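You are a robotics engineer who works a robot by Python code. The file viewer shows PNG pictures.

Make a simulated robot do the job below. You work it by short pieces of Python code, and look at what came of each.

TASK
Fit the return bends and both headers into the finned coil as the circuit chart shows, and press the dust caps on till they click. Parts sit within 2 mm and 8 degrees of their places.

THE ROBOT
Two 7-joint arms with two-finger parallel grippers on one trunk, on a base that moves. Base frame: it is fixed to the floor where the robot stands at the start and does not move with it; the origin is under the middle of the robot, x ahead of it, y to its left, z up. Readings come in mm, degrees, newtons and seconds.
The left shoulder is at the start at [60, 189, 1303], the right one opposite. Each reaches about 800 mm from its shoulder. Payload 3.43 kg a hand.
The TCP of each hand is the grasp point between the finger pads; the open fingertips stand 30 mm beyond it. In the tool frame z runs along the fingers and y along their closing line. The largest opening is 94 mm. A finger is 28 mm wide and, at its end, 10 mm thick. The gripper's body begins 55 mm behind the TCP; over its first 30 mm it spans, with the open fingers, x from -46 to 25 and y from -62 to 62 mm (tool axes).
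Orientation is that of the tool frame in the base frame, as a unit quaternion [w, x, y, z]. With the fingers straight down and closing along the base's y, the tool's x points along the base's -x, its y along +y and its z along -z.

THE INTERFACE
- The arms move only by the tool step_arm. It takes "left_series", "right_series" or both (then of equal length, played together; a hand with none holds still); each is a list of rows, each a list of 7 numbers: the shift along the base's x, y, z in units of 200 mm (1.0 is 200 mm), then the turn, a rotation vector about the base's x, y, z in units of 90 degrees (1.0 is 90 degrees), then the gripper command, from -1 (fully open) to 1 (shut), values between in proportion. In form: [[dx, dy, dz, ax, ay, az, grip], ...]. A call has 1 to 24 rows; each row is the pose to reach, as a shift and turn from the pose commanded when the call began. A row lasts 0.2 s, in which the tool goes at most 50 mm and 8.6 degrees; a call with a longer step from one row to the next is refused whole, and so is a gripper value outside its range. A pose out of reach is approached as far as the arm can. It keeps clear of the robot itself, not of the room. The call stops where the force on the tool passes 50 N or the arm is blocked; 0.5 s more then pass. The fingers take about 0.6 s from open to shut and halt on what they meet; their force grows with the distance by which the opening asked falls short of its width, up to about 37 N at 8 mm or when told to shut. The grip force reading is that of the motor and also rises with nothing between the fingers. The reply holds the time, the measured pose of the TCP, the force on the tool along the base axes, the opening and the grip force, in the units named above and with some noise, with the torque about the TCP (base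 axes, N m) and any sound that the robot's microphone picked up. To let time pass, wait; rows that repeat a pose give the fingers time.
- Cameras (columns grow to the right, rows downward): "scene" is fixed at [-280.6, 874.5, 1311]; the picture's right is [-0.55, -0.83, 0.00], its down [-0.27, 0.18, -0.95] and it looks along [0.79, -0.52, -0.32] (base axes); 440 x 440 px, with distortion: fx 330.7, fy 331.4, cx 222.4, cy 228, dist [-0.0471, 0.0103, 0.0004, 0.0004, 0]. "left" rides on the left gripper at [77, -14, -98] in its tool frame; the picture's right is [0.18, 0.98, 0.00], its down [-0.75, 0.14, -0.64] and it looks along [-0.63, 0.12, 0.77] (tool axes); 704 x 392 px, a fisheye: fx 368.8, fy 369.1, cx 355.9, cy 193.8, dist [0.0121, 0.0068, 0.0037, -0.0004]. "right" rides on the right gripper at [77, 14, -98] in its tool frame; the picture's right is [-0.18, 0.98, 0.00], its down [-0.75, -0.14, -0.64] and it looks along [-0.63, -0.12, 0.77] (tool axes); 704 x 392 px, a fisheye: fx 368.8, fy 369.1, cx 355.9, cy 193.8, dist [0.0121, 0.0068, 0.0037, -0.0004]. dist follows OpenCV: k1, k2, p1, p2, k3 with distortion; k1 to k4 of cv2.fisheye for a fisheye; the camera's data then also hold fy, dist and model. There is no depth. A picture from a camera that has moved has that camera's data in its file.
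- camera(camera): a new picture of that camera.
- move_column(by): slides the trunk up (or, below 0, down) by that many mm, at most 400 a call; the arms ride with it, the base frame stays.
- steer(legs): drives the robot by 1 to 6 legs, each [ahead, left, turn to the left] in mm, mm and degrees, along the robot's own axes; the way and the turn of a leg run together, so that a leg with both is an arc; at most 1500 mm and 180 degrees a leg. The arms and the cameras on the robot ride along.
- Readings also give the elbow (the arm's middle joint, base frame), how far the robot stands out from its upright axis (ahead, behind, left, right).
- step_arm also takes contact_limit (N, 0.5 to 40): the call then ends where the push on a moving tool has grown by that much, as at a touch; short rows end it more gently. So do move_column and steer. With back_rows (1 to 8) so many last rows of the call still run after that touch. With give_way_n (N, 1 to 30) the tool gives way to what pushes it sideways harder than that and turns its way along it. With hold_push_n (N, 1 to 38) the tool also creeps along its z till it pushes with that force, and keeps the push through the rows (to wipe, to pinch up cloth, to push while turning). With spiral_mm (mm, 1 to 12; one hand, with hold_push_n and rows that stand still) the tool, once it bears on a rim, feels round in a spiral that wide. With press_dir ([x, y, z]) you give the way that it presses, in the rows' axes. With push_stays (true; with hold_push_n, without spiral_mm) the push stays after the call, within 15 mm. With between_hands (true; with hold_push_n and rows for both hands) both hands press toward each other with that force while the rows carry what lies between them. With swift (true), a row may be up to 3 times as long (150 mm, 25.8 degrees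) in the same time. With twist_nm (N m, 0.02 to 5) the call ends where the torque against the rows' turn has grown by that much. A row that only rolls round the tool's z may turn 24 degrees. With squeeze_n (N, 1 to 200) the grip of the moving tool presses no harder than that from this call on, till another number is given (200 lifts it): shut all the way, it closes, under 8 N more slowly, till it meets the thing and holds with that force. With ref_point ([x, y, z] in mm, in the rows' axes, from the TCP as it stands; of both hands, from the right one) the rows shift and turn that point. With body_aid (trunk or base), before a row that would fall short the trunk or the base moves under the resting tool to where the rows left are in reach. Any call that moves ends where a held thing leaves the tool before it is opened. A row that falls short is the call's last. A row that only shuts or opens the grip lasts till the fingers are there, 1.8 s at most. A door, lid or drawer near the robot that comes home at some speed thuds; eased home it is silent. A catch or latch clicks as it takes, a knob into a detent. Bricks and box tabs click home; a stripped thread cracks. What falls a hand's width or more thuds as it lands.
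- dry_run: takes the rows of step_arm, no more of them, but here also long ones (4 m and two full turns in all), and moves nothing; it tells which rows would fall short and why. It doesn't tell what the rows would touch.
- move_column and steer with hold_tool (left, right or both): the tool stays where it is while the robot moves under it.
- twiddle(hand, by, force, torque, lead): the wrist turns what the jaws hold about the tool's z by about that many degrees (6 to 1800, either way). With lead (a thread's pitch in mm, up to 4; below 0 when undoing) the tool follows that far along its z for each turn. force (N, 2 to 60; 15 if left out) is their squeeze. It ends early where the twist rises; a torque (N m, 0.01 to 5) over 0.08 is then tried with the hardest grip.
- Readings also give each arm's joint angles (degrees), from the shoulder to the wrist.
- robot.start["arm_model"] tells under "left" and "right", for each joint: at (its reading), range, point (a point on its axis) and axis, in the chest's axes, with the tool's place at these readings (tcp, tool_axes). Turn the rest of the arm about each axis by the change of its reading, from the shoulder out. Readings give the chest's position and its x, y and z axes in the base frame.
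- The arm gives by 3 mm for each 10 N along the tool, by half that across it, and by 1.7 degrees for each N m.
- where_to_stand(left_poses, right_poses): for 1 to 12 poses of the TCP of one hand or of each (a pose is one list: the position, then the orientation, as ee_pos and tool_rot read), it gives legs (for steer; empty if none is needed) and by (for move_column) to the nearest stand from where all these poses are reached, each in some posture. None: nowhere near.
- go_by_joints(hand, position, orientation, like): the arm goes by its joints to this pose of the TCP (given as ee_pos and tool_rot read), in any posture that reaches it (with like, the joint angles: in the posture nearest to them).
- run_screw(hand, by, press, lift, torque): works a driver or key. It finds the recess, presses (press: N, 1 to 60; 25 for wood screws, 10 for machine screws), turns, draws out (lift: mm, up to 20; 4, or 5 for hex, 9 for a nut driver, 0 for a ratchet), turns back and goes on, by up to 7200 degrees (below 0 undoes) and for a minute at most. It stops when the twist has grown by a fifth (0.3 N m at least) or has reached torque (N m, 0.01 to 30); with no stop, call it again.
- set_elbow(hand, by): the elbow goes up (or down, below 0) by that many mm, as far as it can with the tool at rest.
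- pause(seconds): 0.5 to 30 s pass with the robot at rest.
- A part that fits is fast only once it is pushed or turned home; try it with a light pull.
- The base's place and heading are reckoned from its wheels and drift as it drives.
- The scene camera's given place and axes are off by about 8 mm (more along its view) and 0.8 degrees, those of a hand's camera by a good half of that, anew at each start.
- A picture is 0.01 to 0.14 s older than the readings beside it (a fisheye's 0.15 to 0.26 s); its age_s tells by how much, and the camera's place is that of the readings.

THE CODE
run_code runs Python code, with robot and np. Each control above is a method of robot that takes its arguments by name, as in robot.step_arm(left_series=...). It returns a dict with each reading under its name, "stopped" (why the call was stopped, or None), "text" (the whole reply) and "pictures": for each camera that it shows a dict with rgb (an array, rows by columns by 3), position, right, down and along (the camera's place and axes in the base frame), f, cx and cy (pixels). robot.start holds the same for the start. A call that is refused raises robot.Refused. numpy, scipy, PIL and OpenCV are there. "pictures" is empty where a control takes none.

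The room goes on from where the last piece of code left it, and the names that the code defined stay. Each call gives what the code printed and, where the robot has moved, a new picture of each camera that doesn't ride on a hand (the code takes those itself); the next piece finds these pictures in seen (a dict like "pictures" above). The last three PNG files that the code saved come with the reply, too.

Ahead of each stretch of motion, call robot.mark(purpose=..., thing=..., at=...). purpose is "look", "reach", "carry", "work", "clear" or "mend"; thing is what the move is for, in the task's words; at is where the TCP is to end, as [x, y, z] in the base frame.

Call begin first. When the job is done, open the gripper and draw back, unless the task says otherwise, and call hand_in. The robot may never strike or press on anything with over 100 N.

Request:
begin()

```text
The code runs in /workdir/runs/start0.
t: 0.0
left_ee_pos: [412.9, 232.7, 1182.4]
left_tool_rot: [-0.002, 0.001, 1.0, 0.0]
left_ft_force: [-0.5, -0.2, 0.3]
left_ft_torque: [0.0, 0.02, 0.0]
left_finger_gap: 94.1
left_grasp_force: 0.0
left_joint angles: [6.8, 21.0, 5.4, 114.8, 0.0, 38.8, -6.8]
left_elbow: [217.0, 206.3, 1578.7]
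right_ee_pos: [345.9, -55.2, 1129.4]
right_tool_rot: [-0.001, 0.0, 1.0, 0.0]
right_ft_force: [0.6, 0.3, 0.7]
right_ft_torque: [0.0, -0.03, 0.0]
right_finger_gap: 94.1
right_grasp_force: 0.1
right_joint angles: [-25.1, 22.1, 9.4, 124.6, 0.0, 24.0, 25.1]
right_elbow: [215.5, -118.1, 1568.3]
trunk travel left (down, up): [-875.0, 115.0]
robot x, y, heading: [-0.7, 0.9, -0.0]
stands out: [461.0, 230.0, 294.0, 275.0]
chest position: [2.0, 0.2, 1302.7]
chest axes: [[1.0, 0.0, -0.0014], [0.0, 1.0, -0.0005], [0.0014, 0.0005, 1.0]]
at 0 s; pictures: scene
```

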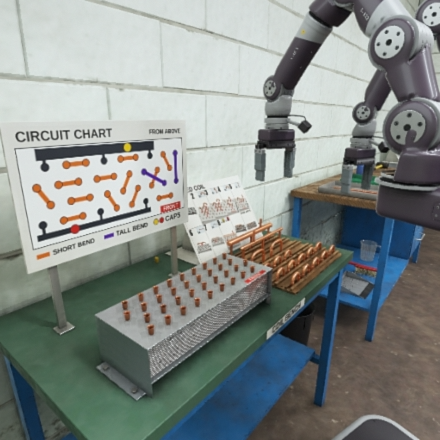

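```python
import cv2, json
from PIL import Image
print(robot.start.keys())
print(robot.start['arm_model'])
P={}
for c in ['scene','left','right']:
    r=robot.camera(camera=c)
    p=r['pictures'][c]; P[c]=p
    print({k:v for k,v in p.items() if k!='rgb'})
    im=Image.fromarray(p['rgb'])
    im=im.resize((im.width*(3 if c=='scene' else 2),im.height*(3 if c=='scene' else 2)),Image.LANCZOS)
    im.save(f'{c}0.png')
```

```text
dict_keys(['stopped', 'text', 't', 'left_ee_pos', 'left_tool_rot', 'left_ft_force', 'left_ft_torque', 'left_finger_gap', 'left_grasp_force', 'left_joint angles', 'left_elbow', 'right_ee_pos', 'right_tool_rot', 'right_ft_force', 'right_ft_torque', 'right_finger_gap', 'right_grasp_force', 'right_joint angles', 'right_elbow', 'trunk travel left (down, up)', 'robot x, y, heading', 'stands out', 'chest position', 'chest axes', 'pictures', 'arm_model'])
{'left': {'at': [6.83, 20.98, 5.38, 114.84, 0.0, 38.79, -6.84], 'range': [[-129.0, 129.0], [-18.0, 155.0], [-26.0, 95.0], [2.0, 147.0], [-164.0, 164.0], [-115.0, 55.0], [-172.0, 172.0]], 'point': [[58.3, 188.2, -99.4], [58.2, 188.1, 0.6], [114.4, 194.8, 148.9], [215.1, 206.8, 275.9], [295.8, 216.5, 230.3], [410.5, 230.3, 87.1], [410.6, 230.4, 17.1]], 'axis': [[-0.0014, -0.0005, 1.0], [-0.119, 0.9929, 0.0004], [-0.119, 0.9929, 0.0004], [-0.119, 0.9929, 0.0004], [-0.6233, -0.075, 0.7784], [-0.119, 0.9929, 0.0003], [-0.0016, -0.0005, 1.0]], 'slides': [False, False, False, False, False, False, False], 'tcp': [410.8, 230.4, -117.9], 'tool_axes': [[-1.0, 0.0001, -0.0016], [0.0001, 1.0, 0.0005], [0.0016, 0.0005, -1.0]]}, 'right': {'at': [-25.06, 22.05, 9.35, 124.6, 0.0, 23.98, 25.05], 'range': [[-129.0, 129.0], [-18.0, 155.0], [-26.0, 95.0], [2.0, 147.0], [-164.0, 164.0], [-115.0, 55.0], [-172.0, 172.0]], 'point':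 [[58.3, -189.5, -99.6], [58.2, -189.5, 0.4], [112.0, -164.4, 147.6], [213.6, -116.8, 265.2], [274.2, -88.5, 200.4], [342.2, -56.7, 32.5], [342.4, -56.6, -37.5]], 'axis': [[0.0014, 0.0005, -1.0], [-0.4236, 0.9059, -0.0001], [-0.4236, 0.9059, -0.0001], [-0.4236, 0.9059, -0.0001], [0.3697, 0.1728, -0.9129], [-0.4236, 0.9059, -0.0001], [0.0017, 0.0007, -1.0]], 'slides': [False, False, False, False, False, False, False], 'tcp': [342.6, -56.6, -172.5], 'tool_axes': [[-1.0, -0.0001, -0.0017], [-0.0001, 1.0, 0.0007], [0.0017, 0.0007, -1.0]]}}
{'position': array([-280.6,  874.5, 1311. ]), 'right': array([-0.5515, -0.8342,  0.    ]), 'down': array([-0.2688,  0.1777, -0.9466]), 'along': array([ 0.7897, -0.5221, -0.3223]), 'f': 330.7, 'cx': 222.4, 'cy': 228.0, 'fy': 331.4, 'dist': array([-0.0471,  0.0103,  0.0004,  0.0004,  0.    ]), 'model': 'radial', 'age_s': 0.048}
{'position': array([ 337.7,  216.3, 1280.8]), 'right': array([-1.845e-01,  9.828e-01, -9.000e-04]), 'down': array([0.7539, 0.1421, 0.6415]), 'along': array([ 0.6306,  0.1176, -0.7672]), 'f': 368.8, 'cx': 355.9, 'cy': 193.8, 'fy': 369.1, 'dist': array([ 0.0121,  0.0068,  0.0037, -0.0004]), 'model': 'fisheye', 'age_s': 0.224}
{'position': array([ 269.4,  -40.1, 1227.4]), 'right': array([1.837e-01, 9.830e-01, 5.000e-04]), 'down': array([ 0.7545, -0.1413,  0.6409]), 'along': array([ 0.6301, -0.1173, -0.7677]), 'f': 368.8, 'cx': 355.9, 'cy': 193.8, 'fy': 369.1, 'dist': array([ 0.0121,  0.0068,  0.0037, -0.0004]), 'model': 'fisheye', 'age_s': 0.178}
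at 0 s; pictures: scene0.png, left0.png, right0.png
```

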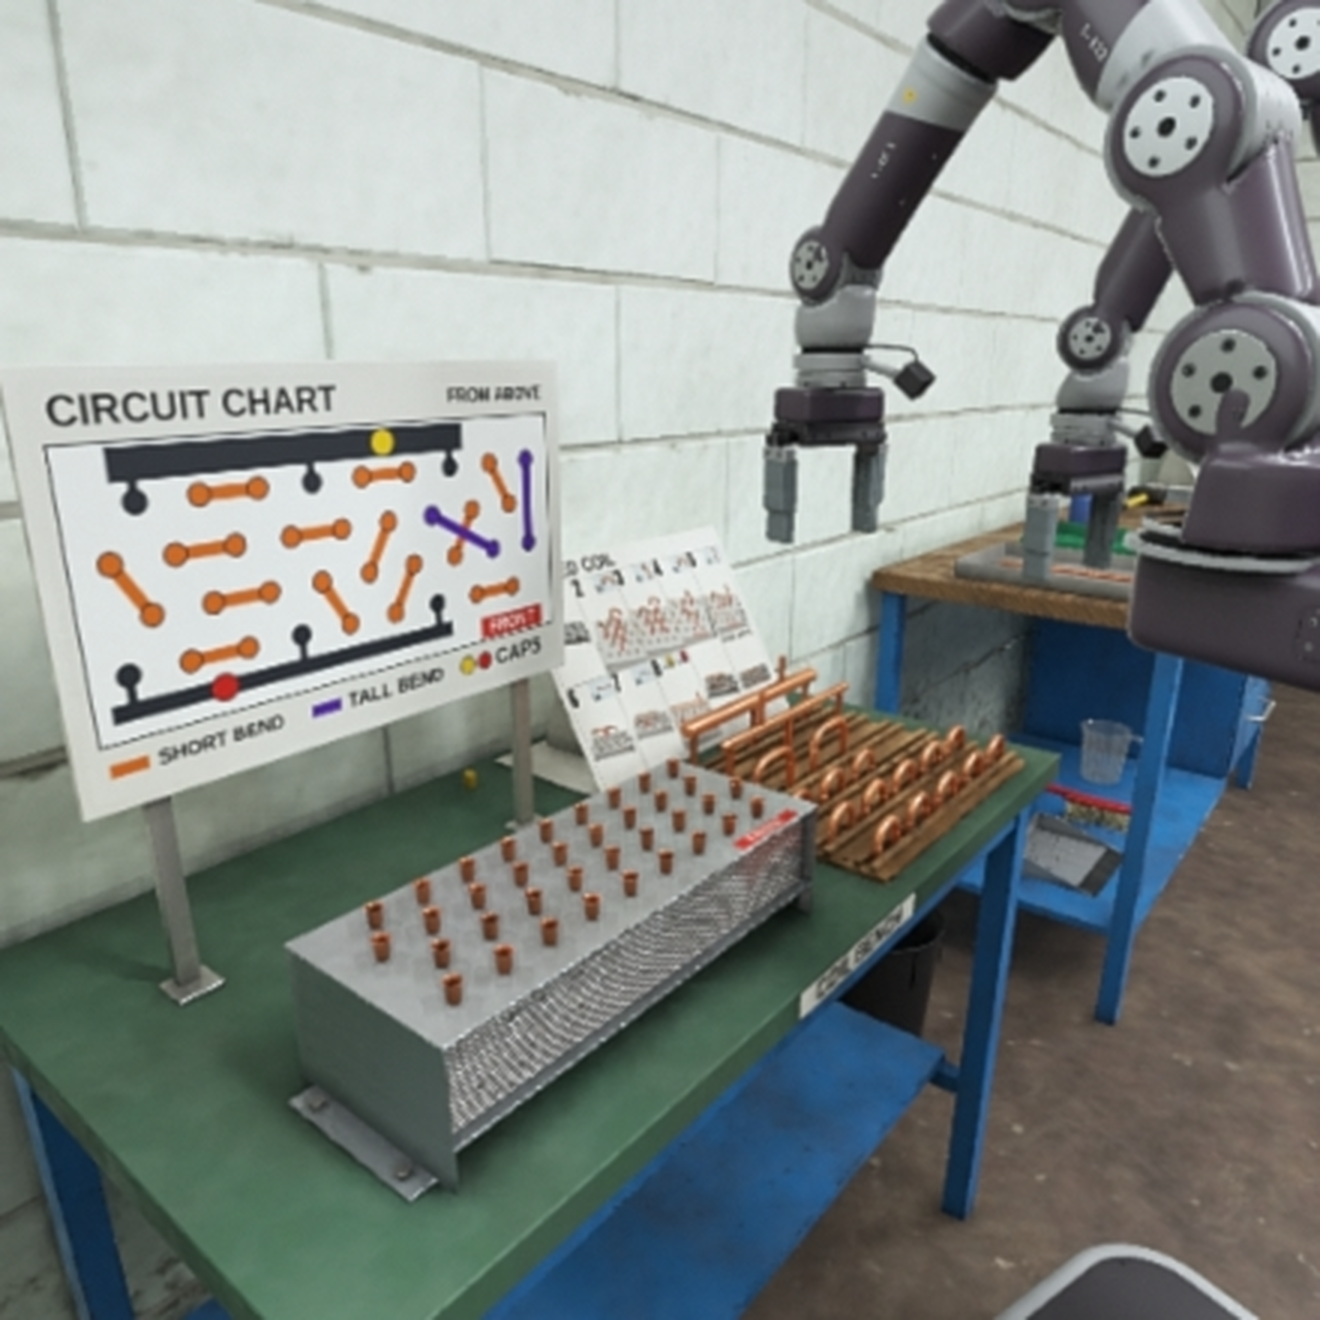

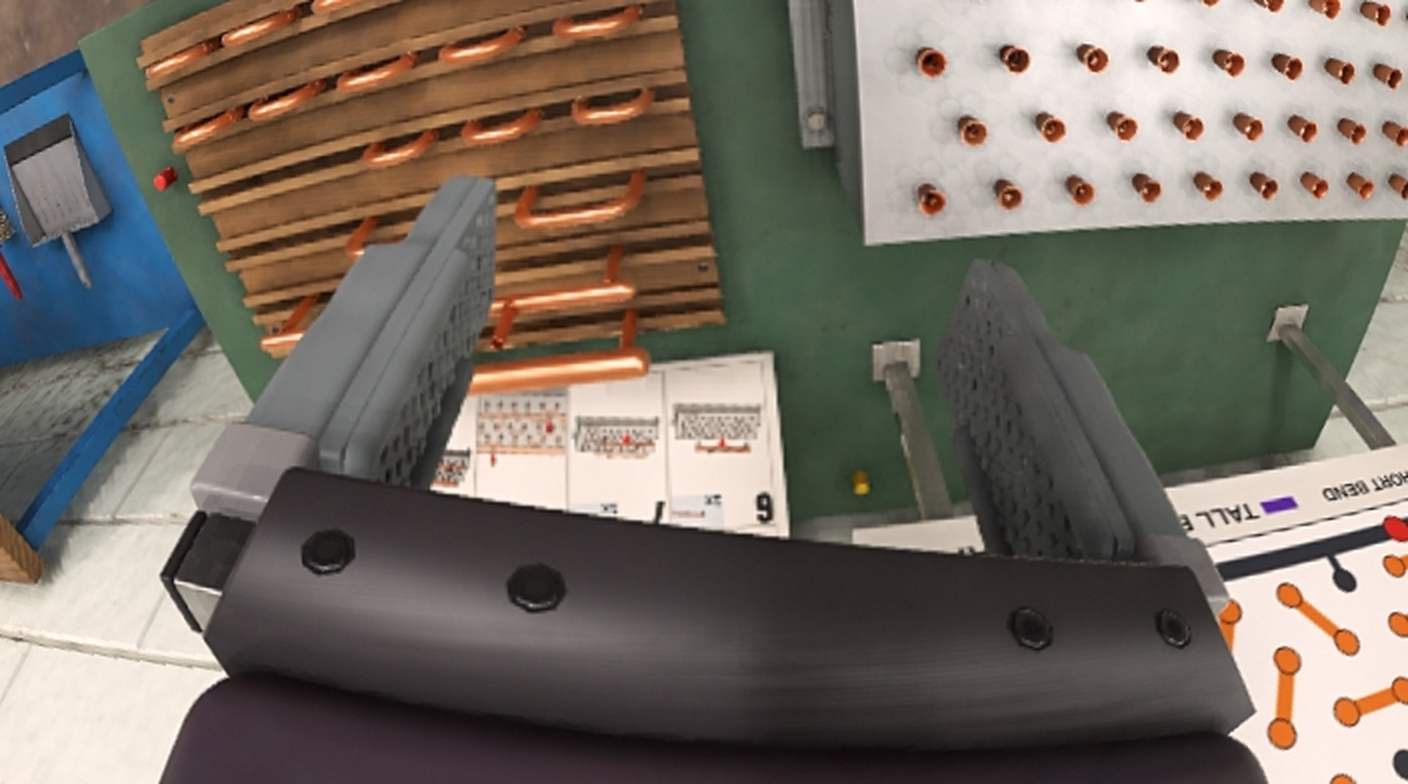

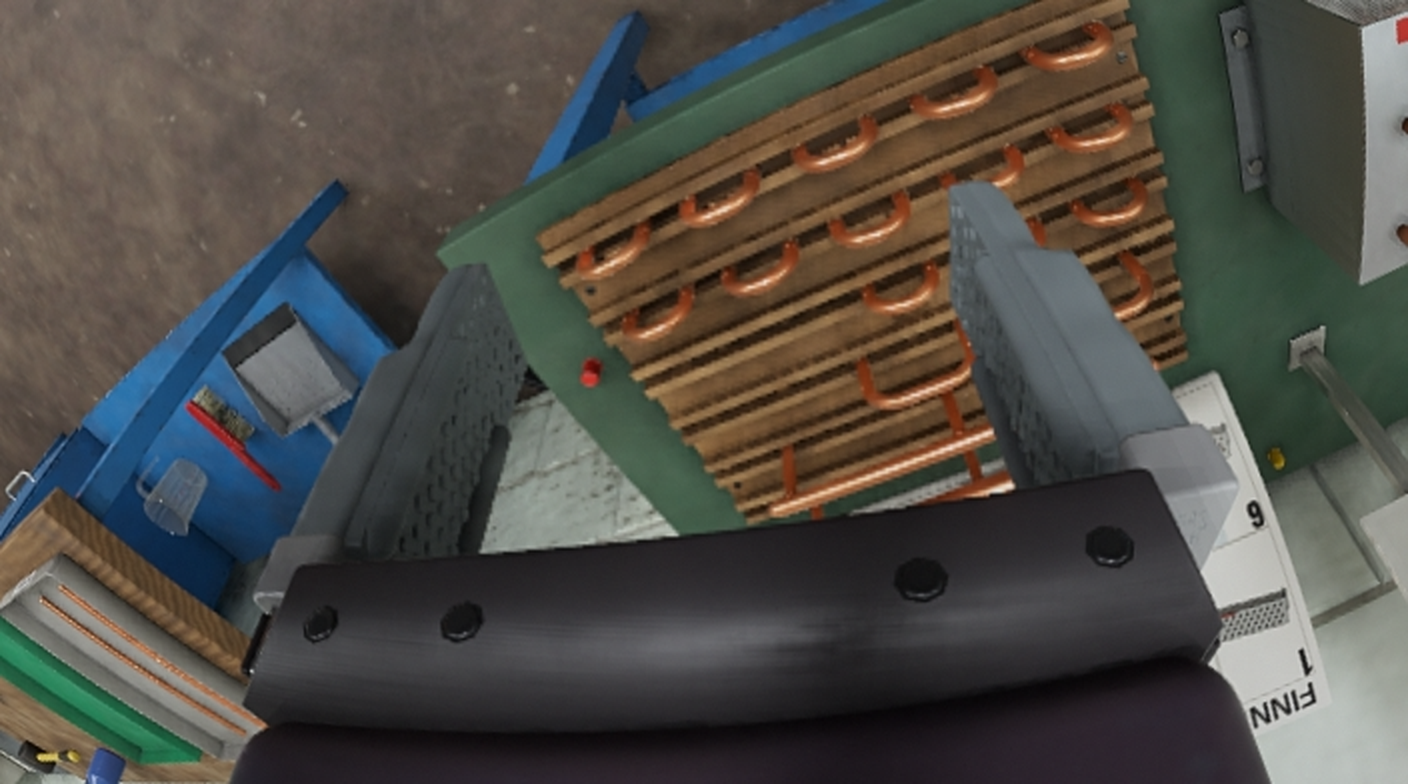

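```python
open('util.py','w').write('''
import numpy as np, cv2
from PIL import Image
from scipy.spatial.transform import Rotation as Rot
def Rcam(p):
    R=np.stack([p['right'],p['down'],p['along']],1).astype(float)
    U,_,V=np.linalg.svd(R); return U@V
def proj(p,X):
    X=np.atleast_2d(np.array(X,float)); c=(X-p['position'])@Rcam(p)
    if p['model']=='fisheye':
        r=np.hypot(c[:,0],c[:,1]); th=np.arctan2(r,c[:,2]); k=p['dist']
        td=th*(1+k[0]*th**2+k[1]*th**4+k[2]*th**6+k[3]*th**8)
        s=td/np.maximum(r,1e-9)
        return np.stack([p['f']*c[:,0]*s+p['cx'],p['fy']*c[:,1]*s+p['cy']],1)
    x=c[:,0]/c[:,2];y=c[:,1]/c[:,2];k1,k2,p1,p2,k3=p['dist'];r2=x*x+y*y
    s=1+k1*r2+k2*r2*r2+k3*r2**3
    xd=x*s+2*p1*x*y+p2*(r2+2*x*x); yd=y*s+p1*(r2+2*y*y)+2*p2*x*y
    return np.stack([p['f']*xd+p['cx'],p['fy']*yd+p['cy']],1)
def ray(p,uv):
    uv=np.atleast_2d(np.array(uv,float))
    K=np.array([[p['f'],0,p['cx']],[0,p['fy'],p['cy']],[0,0,1.]])
    if p['model']=='fisheye':
        xd=(uv[:,0]-p['cx'])/p['f']; yd=(uv[:,1]-p['cy'])/p['fy']; td=np.hypot(xd,yd); th=td.copy(); k=p['dist']
        for i in range(12): th=td/(1+k[0]*th**2+k[1]*th**4+k[2]*th**6+k[3]*th**8)
        s=np.sin(th)/np.maximum(td,1e-9)
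        d=np.stack([xd*s,yd*s,np.cos(th)],1)
    else:
        n=cv2.undistortPoints(uv.reshape(-1,1,2),K,np.array(p['dist'],float)).reshape(-1,2)
        d=np.c_[n,np.ones(len(n))]; d/=np.linalg.norm(d,axis=1)[:,None]
    return d@Rcam(p).T
def onz(p,uv,z):
    d=ray(p,uv); t=(z-p['position'][2])/d[:,2]; return p['position']+d*t[:,None]
def tri(obs):
    A=np.zeros((3,3));b=np.zeros(3)
    for p,uv in obs:
        d=ray(p,uv)[0]; M=np.eye(3)-np.outer(d,d); A+=M; b+=M@p['position']
    X=np.linalg.solve(A,b)
    return X,[np.round(proj(p,X)[0]-np.array(uv),1) for p,uv in obs]
def crop(img,box,s,name=None,grid=0):
    x0,y0,x1,y1=box
    a=np.clip(img,0,255).astype(np.uint8)[y0:y1,x0:x1]
    a=cv2.resize(a,None,fx=s,fy=s,interpolation=cv2.INTER_CUBIC)
    if grid:
        for x in range((x0//grid+1)*grid,x1,grid):
            X=int((x-x0+.5)*s); cv2.line(a,(X,0),(X,8),(0,255,255),1); cv2.putText(a,str(x),(X-12,22),0,0.4,(0,255,255),1)
        for y in range((y0//grid+1)*grid,y1,grid):
            Y=int((y-y0+.5)*s); cv2.line(a,(0,Y),(8,Y),(0,255,255),1); cv2.putText(a,str(y),(10,Y+4),0,0.4,(0,255,255),1)
    if name: Image.fromarray(a).save(name)
    return a
def q2R(q): return Rot.from_quat([q[1],q[2],q[3],q[0]]).as_matrix()
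def R2q(R):
    q=Rot.from_matrix(R).as_quat(); return [q[3],q[0],q[1],q[2]]
''')
exec(open('util.py').read())
def snap(c,n=4):
    ims=[];ps=[]
    for i in range(n):
        r=robot.camera(camera=c); p=r['pictures'][c]; ims.append(p['rgb'].astype(np.float32)); ps.append(p)
    p=dict(p); p['rgb']=np.mean(ims,0)
    for k in ['position','right','down','along']: p[k]=np.mean([q[k] for q in ps],0)
    p['cam']=c
    p['reading']={k:v for k,v in r.items() if k not in('pictures','text')}
    return p
S0=snap('scene',12); L0=snap('left',6); R0=snap('right',6)
print(S0['reading'])
crop(S0['rgb'],(0,110,200,280),7,'a.png',20)
crop(S0['rgb'],(170,165,350,305),8,'b.png',20)
crop(S0['rgb'],(85,240,285,410),7,'c.png',20)
```

```text
{'stopped': None, 'taken': ''}
at 0 s; pictures: a.png, b.png, c.png
```

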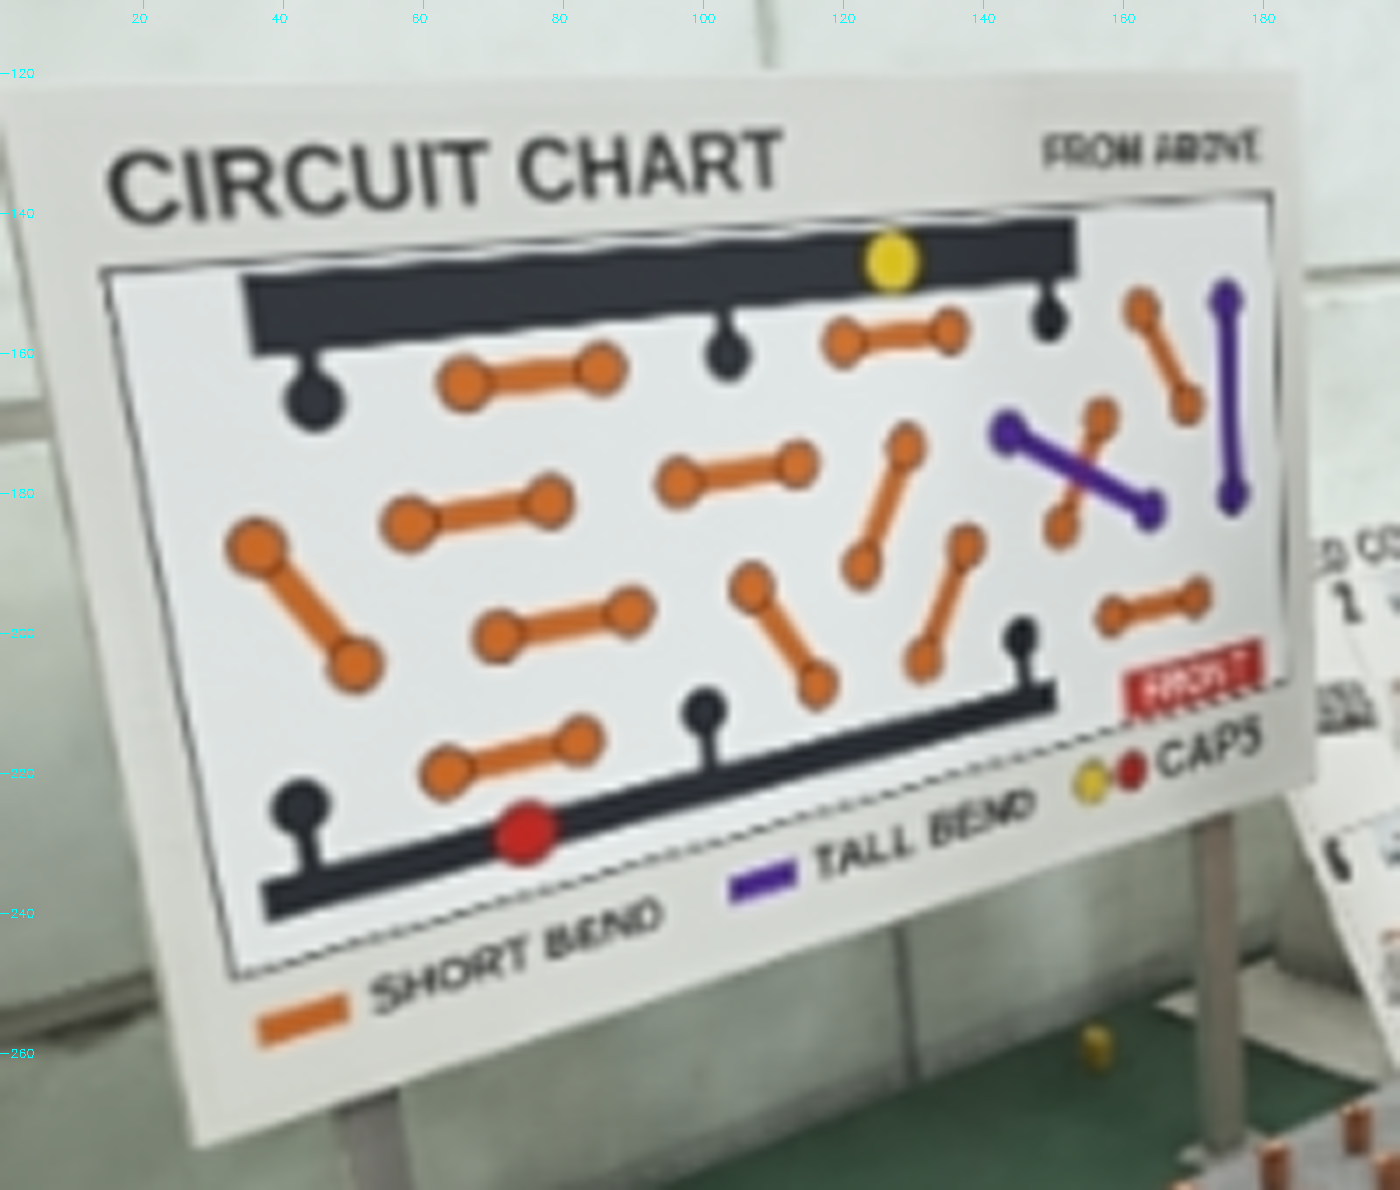

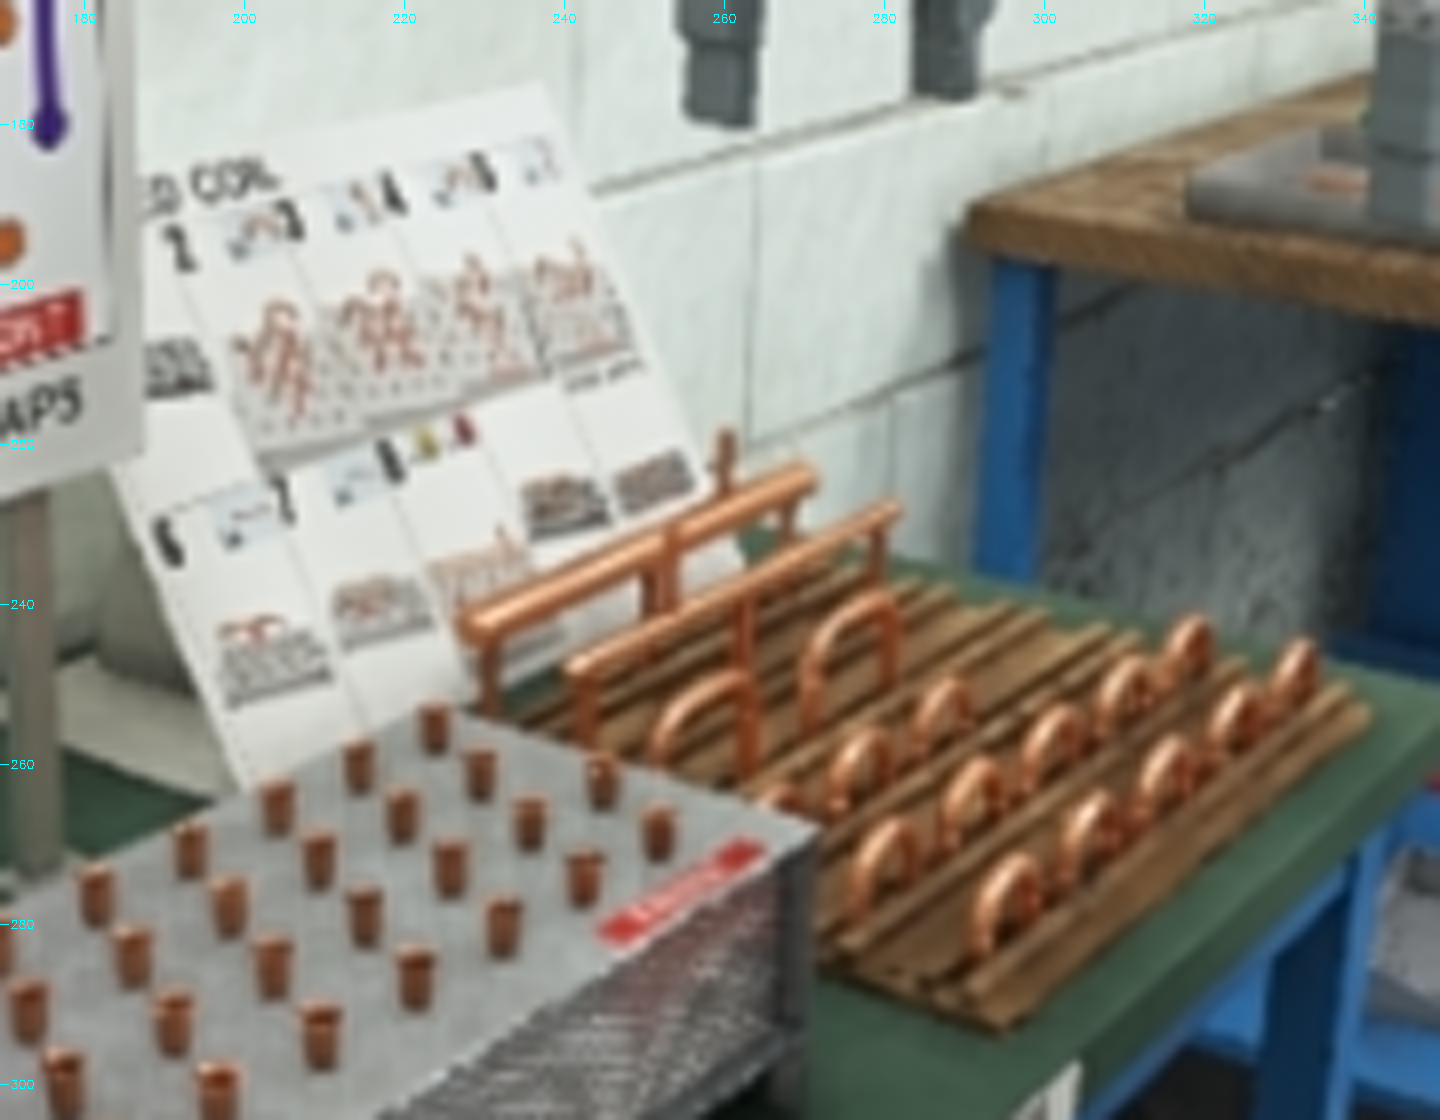

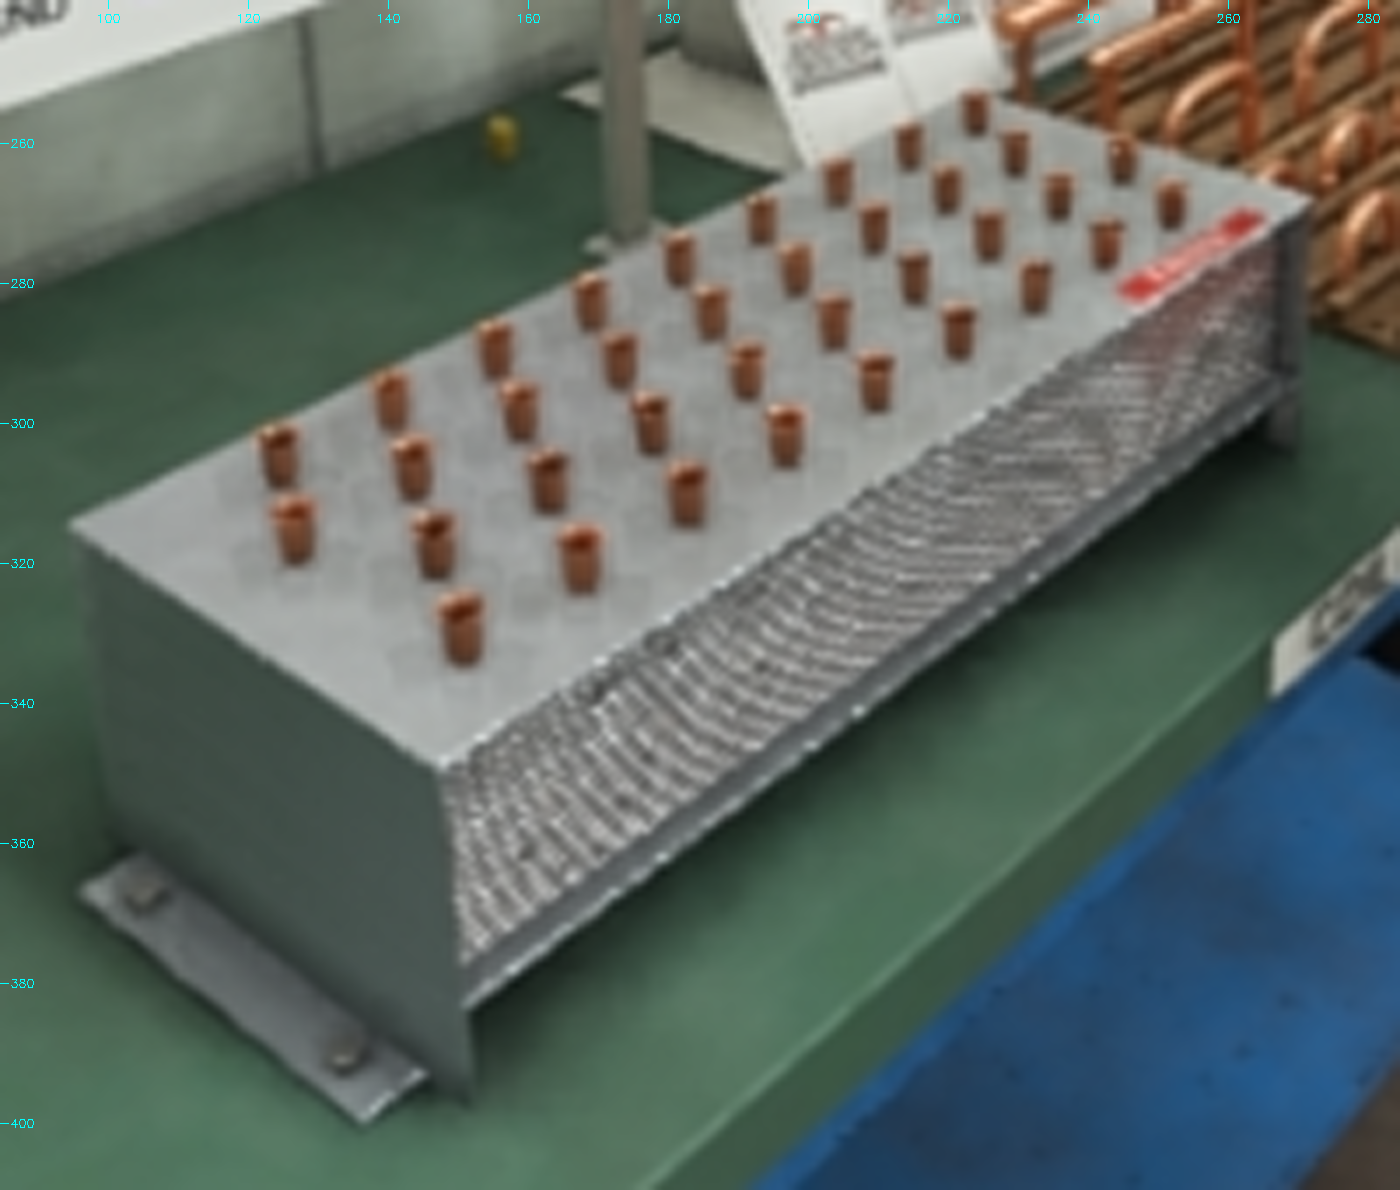

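```python
crop(L0['rgb'],(60,0,400,280),4,'a.png',20)
crop(L0['rgb'],(390,0,704,270),4.5,'b.png',20)
crop(R0['rgb'],(260,0,704,280),3.3,'c.png',20)
```

```text
at 0 s; pictures: a.png, b.png, c.png
```

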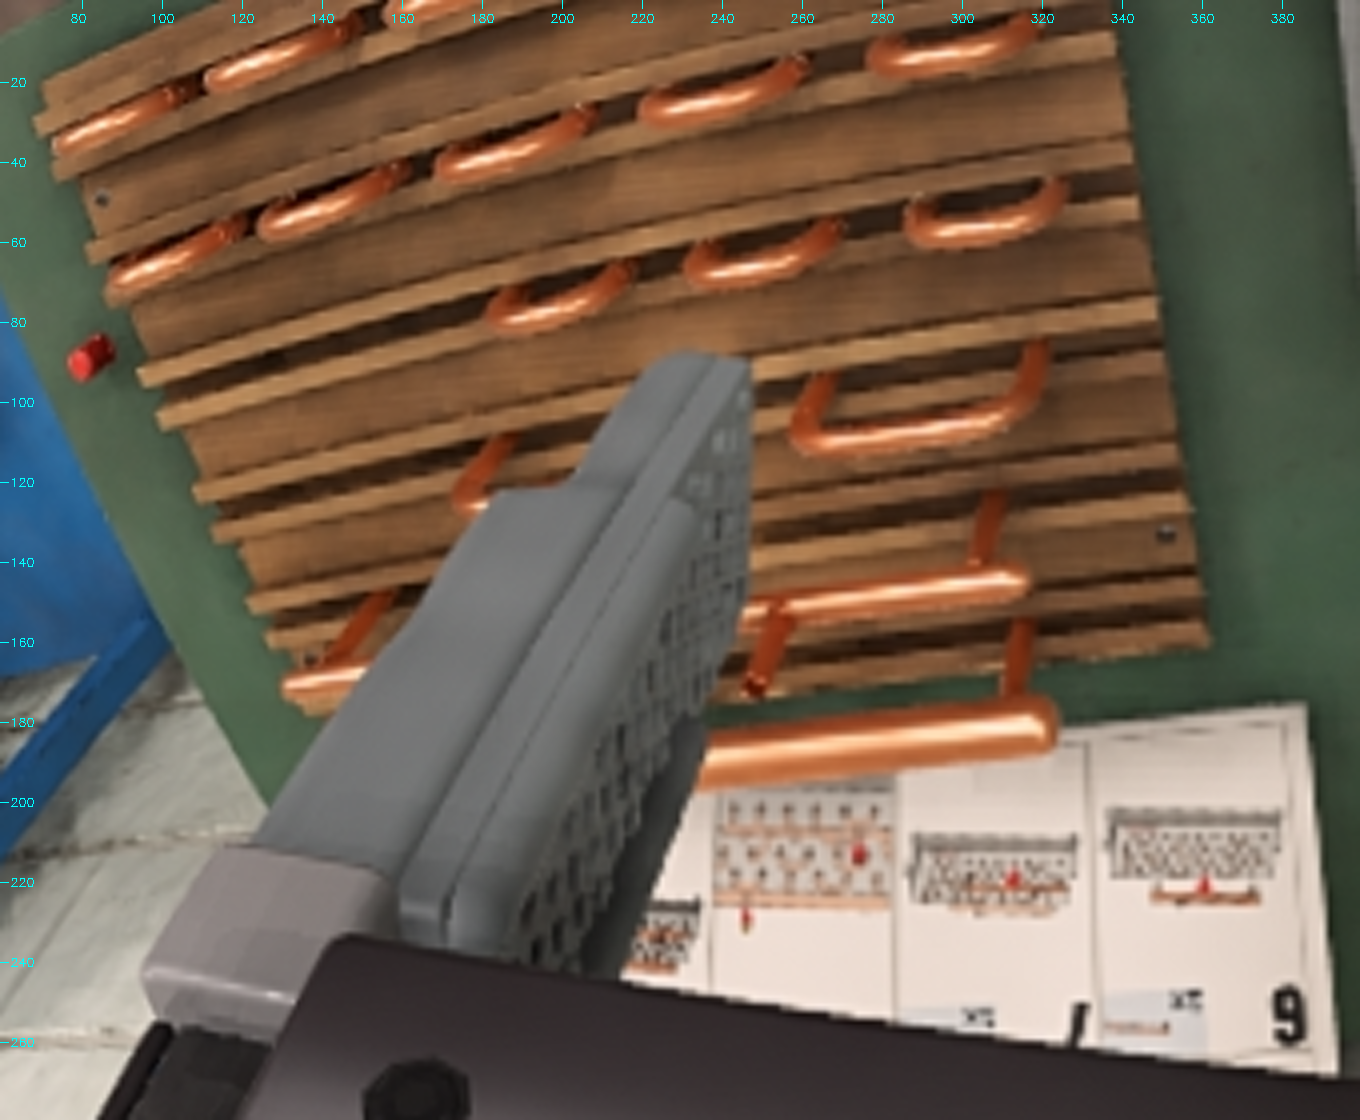

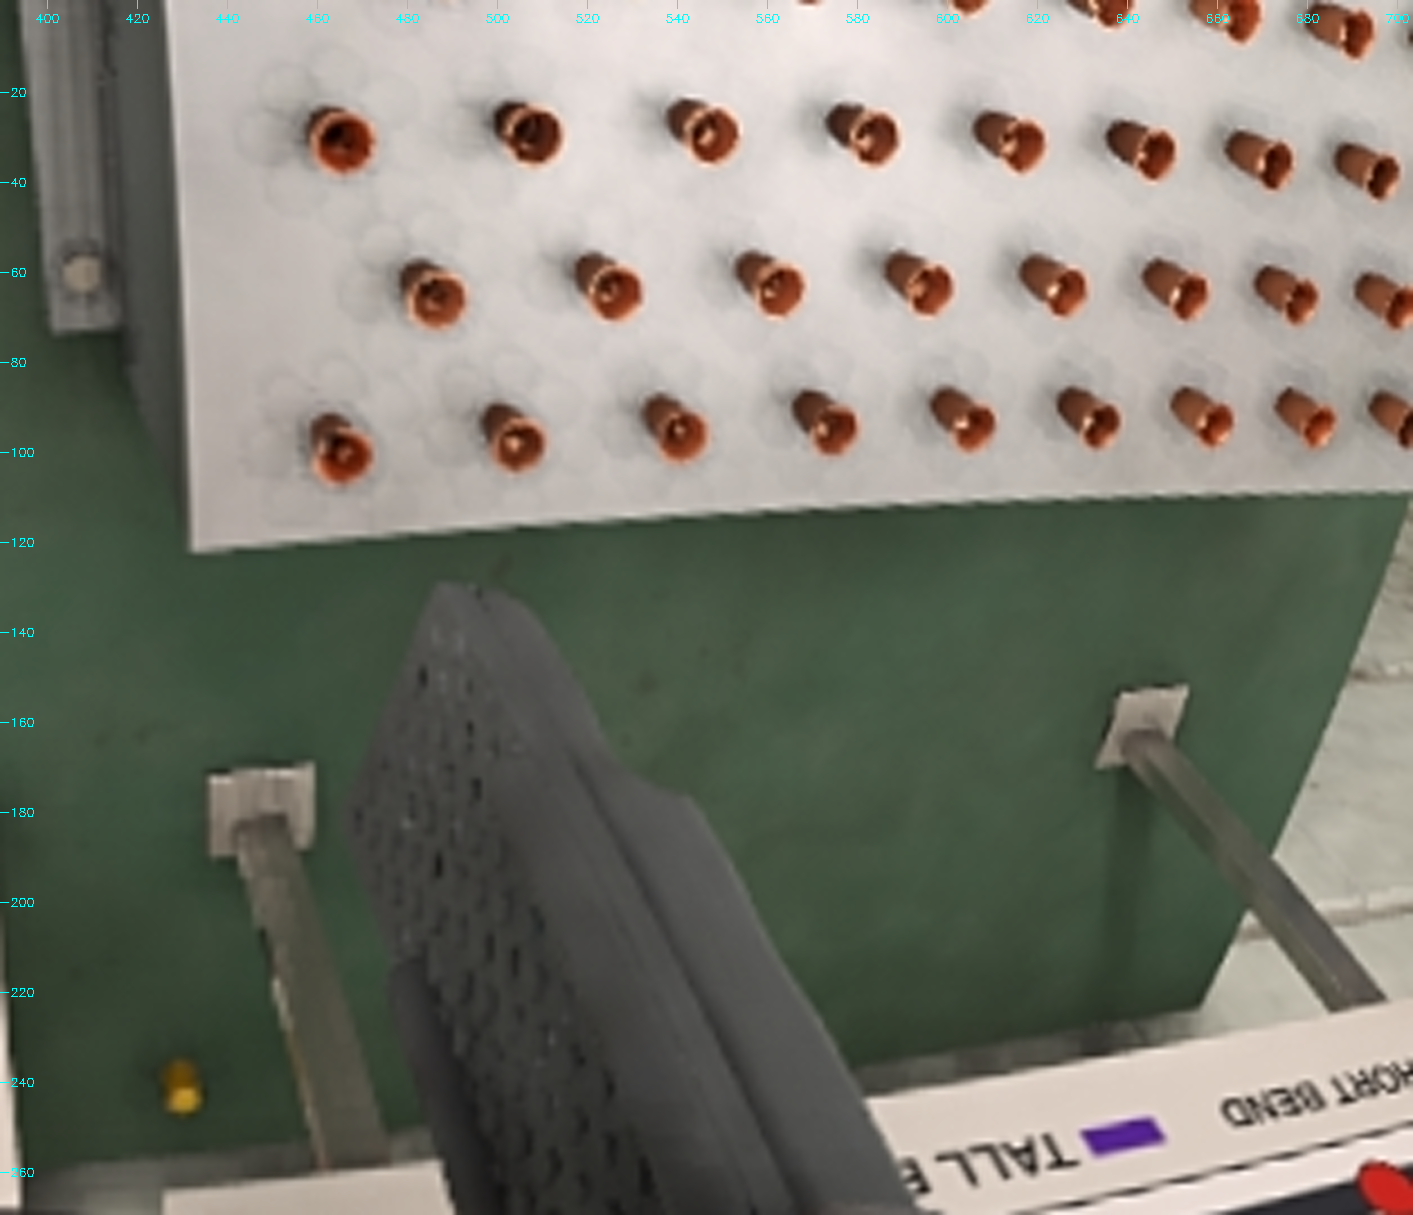

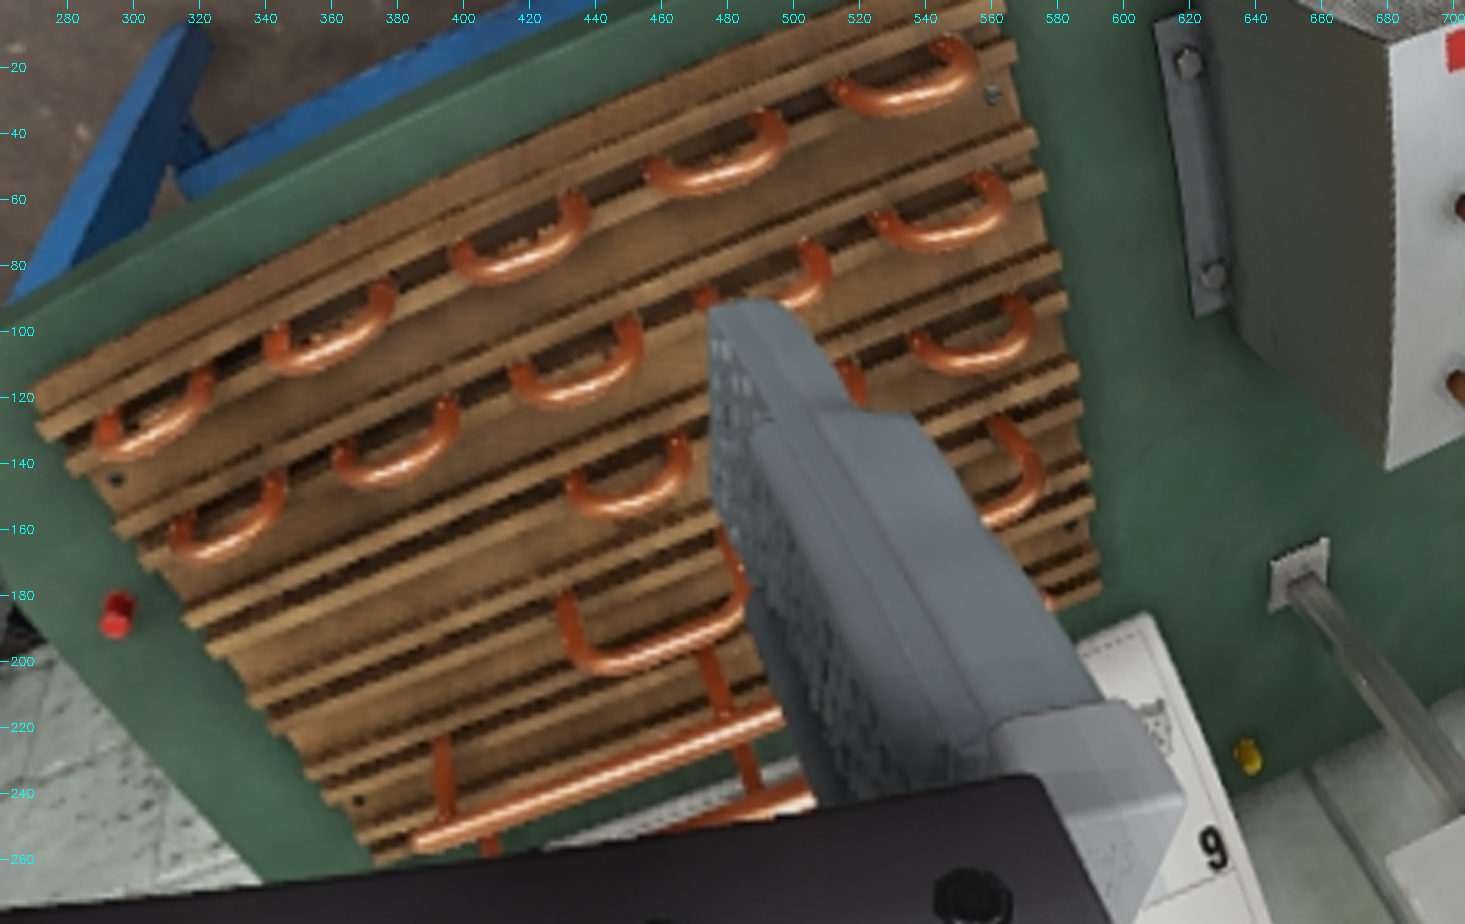

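```python
def Z(x0,y0,s): return lambda X,Y:(x0+(X+.5)/s-.5,y0+(Y+.5)/s-.5)
la=Z(60,0,4); lb=Z(390,0,4.5); rc=Z(260,0,3.3); sb=Z(170,165,8); sc=Z(85,240,7); sa=Z(0,110,7)
def T(n,*obs):
    X,e=tri(obs); print(n,np.round(X,1),[list(x) for x in e]); return X
T('screw near-right',(L0,la(101,199)),(R0,rc(116,480)))
T('screw far-left',(L0,la(1166,535)),(R0,rc(1071,526)))
T('screw far-right',(L0,la(310,660)),(R0,rc(359,801)))
T('red cap top',(L0,la(82,366)),(R0,rc(116,626)))
T('yellow cap top',(L0,lb(184,1100)),(R0,rc(1250,763)),(S0,sc(502,122)))
T('bolt far',(L0,lb(81,272)),(R0,rc(1213,274)))
T('coil corner far right',(L0,lb(191,551)),(R0,rc(1388,469)))
T('coil corner near right',(S0,sc(1312,203)),(R0,rc(1389,44)))
T('r0c8',(L0,lb(342,456)),(S0,sc(975,95)))
T('r0c7',(L0,lb(517,443)),(S0,sc(908,127)))
T('r0c4',(L0,lb(972,427)),(S0,sc(678,235)))
T('r0c1',(L0,lb(1318,426)),(S0,sc(390,377)))
T('r2c8',(L0,lb(342,142)),(S0,sc(1122,140)))
T('r2c1',(L0,lb(1381,177)),(S0,sc(547,457)))
T('b00 apex',(R0,rc(915,97)),(S0,sb(1012,872)))
T('b04 apex',(R0,rc(158,437)),(S0,sb(1297,652)),(L0,la(112,122)))
T('b10 apex',(R0,rc(953,235)),(S0,sb(888,832)),(L0,la(950,57)))
T('b14 apex',(R0,rc(228,545)),(S0,sb(1188,628)),(L0,la(165,262)))
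T('b22 apex',(R0,rc(632,504)),(S0,sb(945,688)),(L0,la(555,313)))
T('thin header left end',(S0,sb(575,668)),(L0,la(1022,580)))
T('thin header right end',(S0,sb(895,511)),(L0,la(288,686)),(R0,rc(417,843)))
T('thin header stub top',(S0,sb(668,530)),(L0,la(755,688)))
T('thick header left end',(S0,sb(472,628)),(L0,la(1045,722)))
T('chart foot',(L0,lb(262,810)),(R0,rc(1298,575)))
T('left finger tips',(S0,sb(722,122)),(L0,lb(462,590)))
```

```text
screw near-right [ 522.1 -173.5  799.6] [[np.float64(0.8), np.float64(-1.6)], [np.float64(-0.3), np.float64(2.0)]]
screw far-left [614.  261.  804.4] [[np.float64(0.3), np.float64(-0.6)], [np.float64(-0.1), np.float64(0.6)]]
screw far-right [ 735.4 -105.6  799.3] [[np.float64(0.8), np.float64(-1.5)], [np.float64(-0.3), np.float64(1.8)]]
red cap top [ 593.7 -193.8  805.5] [[np.float64(0.7), np.float64(-1.5)], [np.float64(-0.3), np.float64(1.8)]]
yellow cap top [820.6 450.9 806. ] [[np.float64(-0.8), np.float64(-2.0)], [np.float64(0.0), np.float64(-0.0)], [np.float64(-0.7), np.float64(-0.8)]]
bolt far [485.6 314.6 804.5] [[np.float64(0.3), np.float64(-0.6)], [np.float64(-0.2), np.float64(0.6)]]
coil corner far right [516.9 337.7 915.8] [[np.float64(0.2), np.float64(-0.4)], [np.float64(-0.1), np.float64(0.4)]]
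coil corner near right [349.8 292.5 904.2] [[np.float64(-0.8), np.float64(-0.7)], [np.float64(-1.5), np.float64(-2.5)]]
r0c8 [481.5 365.6 919.5] [[np.float64(-0.1), np.float64(-0.1)], [np.float64(-0.1), np.float64(-0.0)]]
r0c7 [466.7 408.7 920.4] [[np.float64(0.0), np.float64(0.0)], [np.float64(0.0), np.float64(0.0)]]
r0c4 [423.3 536.5 924.1] [[np.float64(0.0), np.float64(0.1)], [np.float64(0.0), np.float64(0.0)]]
r0c1 [379.8 664.2 926. ] [[np.float64(-0.1), np.float64(-0.3)], [np.float64(-0.1), np.float64(-0.1)]]
r2c8 [407.1 341.3 919.7] [[np.float64(0.6), np.float64(1.1)], [np.float64(0.4), np.float64(0.2)]]
r2c1 [306.3 640.2 925.4] [[np.float64(0.2), np.float64(0.4)], [np.float64(0.2), np.float64(0.2)]]
b00 apex [391.4 146.5 829.4] [[np.float64(-0.8), np.float64(-1.3)], [np.float64(-0.5), np.float64(-0.3)]]
b04 apex [ 484.  -142.3  829.2] [[np.float64(-0.7), np.float64(-1.5)], [np.float64(-0.5), np.float64(-0.2)], [np.float64(-0.3), np.float64(0.3)]]
b10 apex [444.7 164.  830.5] [[np.float64(-0.7), np.float64(-1.7)], [np.float64(-0.2), np.float64(-0.3)], [np.float64(0.1), np.float64(0.8)]]
b14 apex [ 539.4 -127.7  826.9] [[np.float64(-0.5), np.float64(-1.6)], [np.float64(-0.4), np.float64(-0.2)], [np.float64(-0.4), np.float64(0.5)]]
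b22 apex [546.4  35.1 829.8] [[np.float64(-0.2), np.float64(-1.7)], [np.float64(-0.6), np.float64(-0.3)], [np.float64(-1.1), np.float64(0.0)]]
thin header left end [606.3 209.  859.4] [[np.float64(-0.7), np.float64(-0.4)], [np.float64(-1.1), np.float64(-2.0)]]
thin header right end [702.2 -77.4 856.2] [[np.float64(-0.4), np.float64(-1.1)], [np.float64(2.5), np.float64(-1.9)], [np.float64(-2.5), np.float64(-0.3)]]
thin header stub top [640.  127.7 898.5] [[np.float64(-0.2), np.float64(-0.1)], [np.float64(-0.3), np.float64(-0.5)]]
thick header left end [663.1 225.1 863.2] [[np.float64(-0.4), np.float64(-0.3)], [np.float64(-0.6), np.float64(-1.2)]]
chart foot [676.7 437.7 796.2] [[np.float64(-0.0), np.float64(0.1)], [np.float64(0.0), np.float64(-0.1)]]
left finger tips [ 407.1  294.  1142.8] [[np.float64(1.1), np.float64(0.9)], [np.float64(3.6), np.float64(7.6)]]
at 0 s; pictures: none, as the robot has not moved
```

```python
np.set_printoptions(precision=1,suppress=True,linewidth=160)
th0=np.radians(18.5); B0=np.array([[np.cos(th0),np.sin(th0),0],[-np.sin(th0),np.cos(th0),0],[0,0,1]])
def bz(p,uv,z): return (B0@onz(p,uv,z)[0])
s3=Z(0,0,3); h2=Z(0,0,2)
print('front edge scene',[bz(S0,s3(*u),790) for u in [(1060,755),(800,1005),(470,1310),(250,1318),(0,1030),(0,948),(400,795)]])
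print('edge R',[bz(R0,h2(*u),790) for u in [(441,250),(700,105),(930,0),(680,532)]])
print('edge L',[bz(L0,h2(*u),790) for u in [(1314,447),(1400,230),(800,517),(80,40)]])
print('leg foot',bz(S0,s3(957,1217),0), bz(R0,h2(632,15),0))
for z in (150,200,250,300,350): print('shelf corner',z,bz(S0,s3(942,1052),z),'base',onz(S0,[s3(1125,1246),s3(1000,1318),s3(1255,1318)],z).round())
print('sheet bottom left',bz(L0,la(1305,705),790),bz(R0,rc(1145,614),790))
def TB(n,*obs):
    X,e=tri(obs); print(n,B0@X,np.array(e).ravel()); return X
TB('sheet top-left',(R0,h2(1331,735)),(R0,h2(1331,735))) if 0 else None
TB('chart bottom right',(S0,sa(1315,780)),(L0,lb(165,1191)),(R0,h2(1361,518)))
TB('chart foot left',(S0,s3(190,988)),(L0,lb(1143,728)))
TB('yellow',(L0,lb(184,1100)),(R0,rc(1250,763)),(S0,sc(502,122)))
crop(S0['rgb'],(240,260,440,440),6,'a.png',20)
crop(R0['rgb'],(560,160,704,392),5,'b.png',20)
crop(L0['rgb'],(480,200,704,392),5,'c.png',20)
print(robot.start['text'])
```

```text
front edge scene [array([ 353.9, -383.3,  790. ]), array([354.4, 300.1, 790. ]), array([357.3, 661.7, 790. ]), array([451.6, 744.6, 790. ]), array([847. , 736.8, 790. ]), array([977.7, 691.3, 790. ]), array([956.1, 247.6, 790. ])]
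edge R [array([ 359.3, -405.8,  790. ]), array([ 362.9, -198.6,  790. ]), array([365.7, -45.9, 790. ]), array([ 700.7, -412.6,  790. ])]
edge L [array([987. , 752.2, 790. ]), array([686.5, 740.9, 790. ]), array([979.4, 107.3, 790. ]), array([ 365. , -412.4,  790. ])]
leg foot [ 391.2 -319.     0. ] [ 386.3 -351.8    0. ]
shelf corner 150 [ 510.2 -496.9  150. ] base [[ 221. -211.  150.]
 [ 247.   19.  150.]
 [  60. -250.  150.]]
shelf corner 200 [ 488.7 -436.   200. ] base [[ 199. -165.  200.]
 [ 224.   56.  200.]
 [  46. -202.  200.]]
shelf corner 250 [ 467.2 -375.   250. ] base [[ 178. -118.  250.]
 [ 202.   92.  250.]
 [  31. -153.  250.]]
shelf corner 300 [ 445.7 -314.1  300. ] base [[ 156.  -71.  300.]
 [ 179.  129.  300.]
 [  16. -105.  300.]]
shelf corner 350 [ 424.2 -253.1  350. ] base [[135. -24. 350.]
 [156. 166. 350.]
 [  2. -56. 350.]]
sheet bottom left [763.5  96.3 790. ] [762.9  98.6 790. ]
chart bottom right [775.5 139.4 972.3] [-0.5 -1.4  0.6 -1.4 -1.5 -1.7]
chart foot left [781.3 610.2 794.3] [-1.1 -1.3 -0.9 -2. ]
yellow [921.3 167.2 806. ] [-0.8 -2.   0.  -0.  -0.7 -0.8]
t: 0.0
left_ee_pos: [412.9, 232.7, 1182.4]
left_tool_rot: [-0.002, 0.001, 1.0, 0.0]
left_ft_force: [-0.5, -0.2, 0.3]
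left_ft_torque: [0.0, 0.02, 0.0]
left_finger_gap: 94.1
left_grasp_force: 0.0
left_joint angles: [6.8, 21.0, 5.4, 114.8, 0.0, 38.8, -6.8]
left_elbow: [217.0, 206.3, 1578.7]
right_ee_pos: [345.9, -55.2, 1129.4]
right_tool_rot: [-0.001, 0.0, 1.0, 0.0]
right_ft_force: [0.6, 0.3, 0.7]
right_ft_torque: [0.0, -0.03, 0.0]
right_finger_gap: 94.1
right_grasp_force: 0.1
right_joint angles: [-25.1, 22.1, 9.4, 124.6, 0.0, 24.0, 25.1]
right_elbow: [215.5, -118.1, 1568.3]
trunk travel left (down, up): [-875.0, 115.0]
robot x, y, heading: [-0.7, 0.9, -0.0]
stands out: [461.0, 230.0, 294.0, 275.0]
chest position: [2.0, 0.2, 1302.7]
chest axes: [[1.0, 0.0, -0.0014], [0.0, 1.0, -0.0005], [0.0014, 0.0005, 1.0]]
at 0 s; pictures: a.png, b.png, c.png
```

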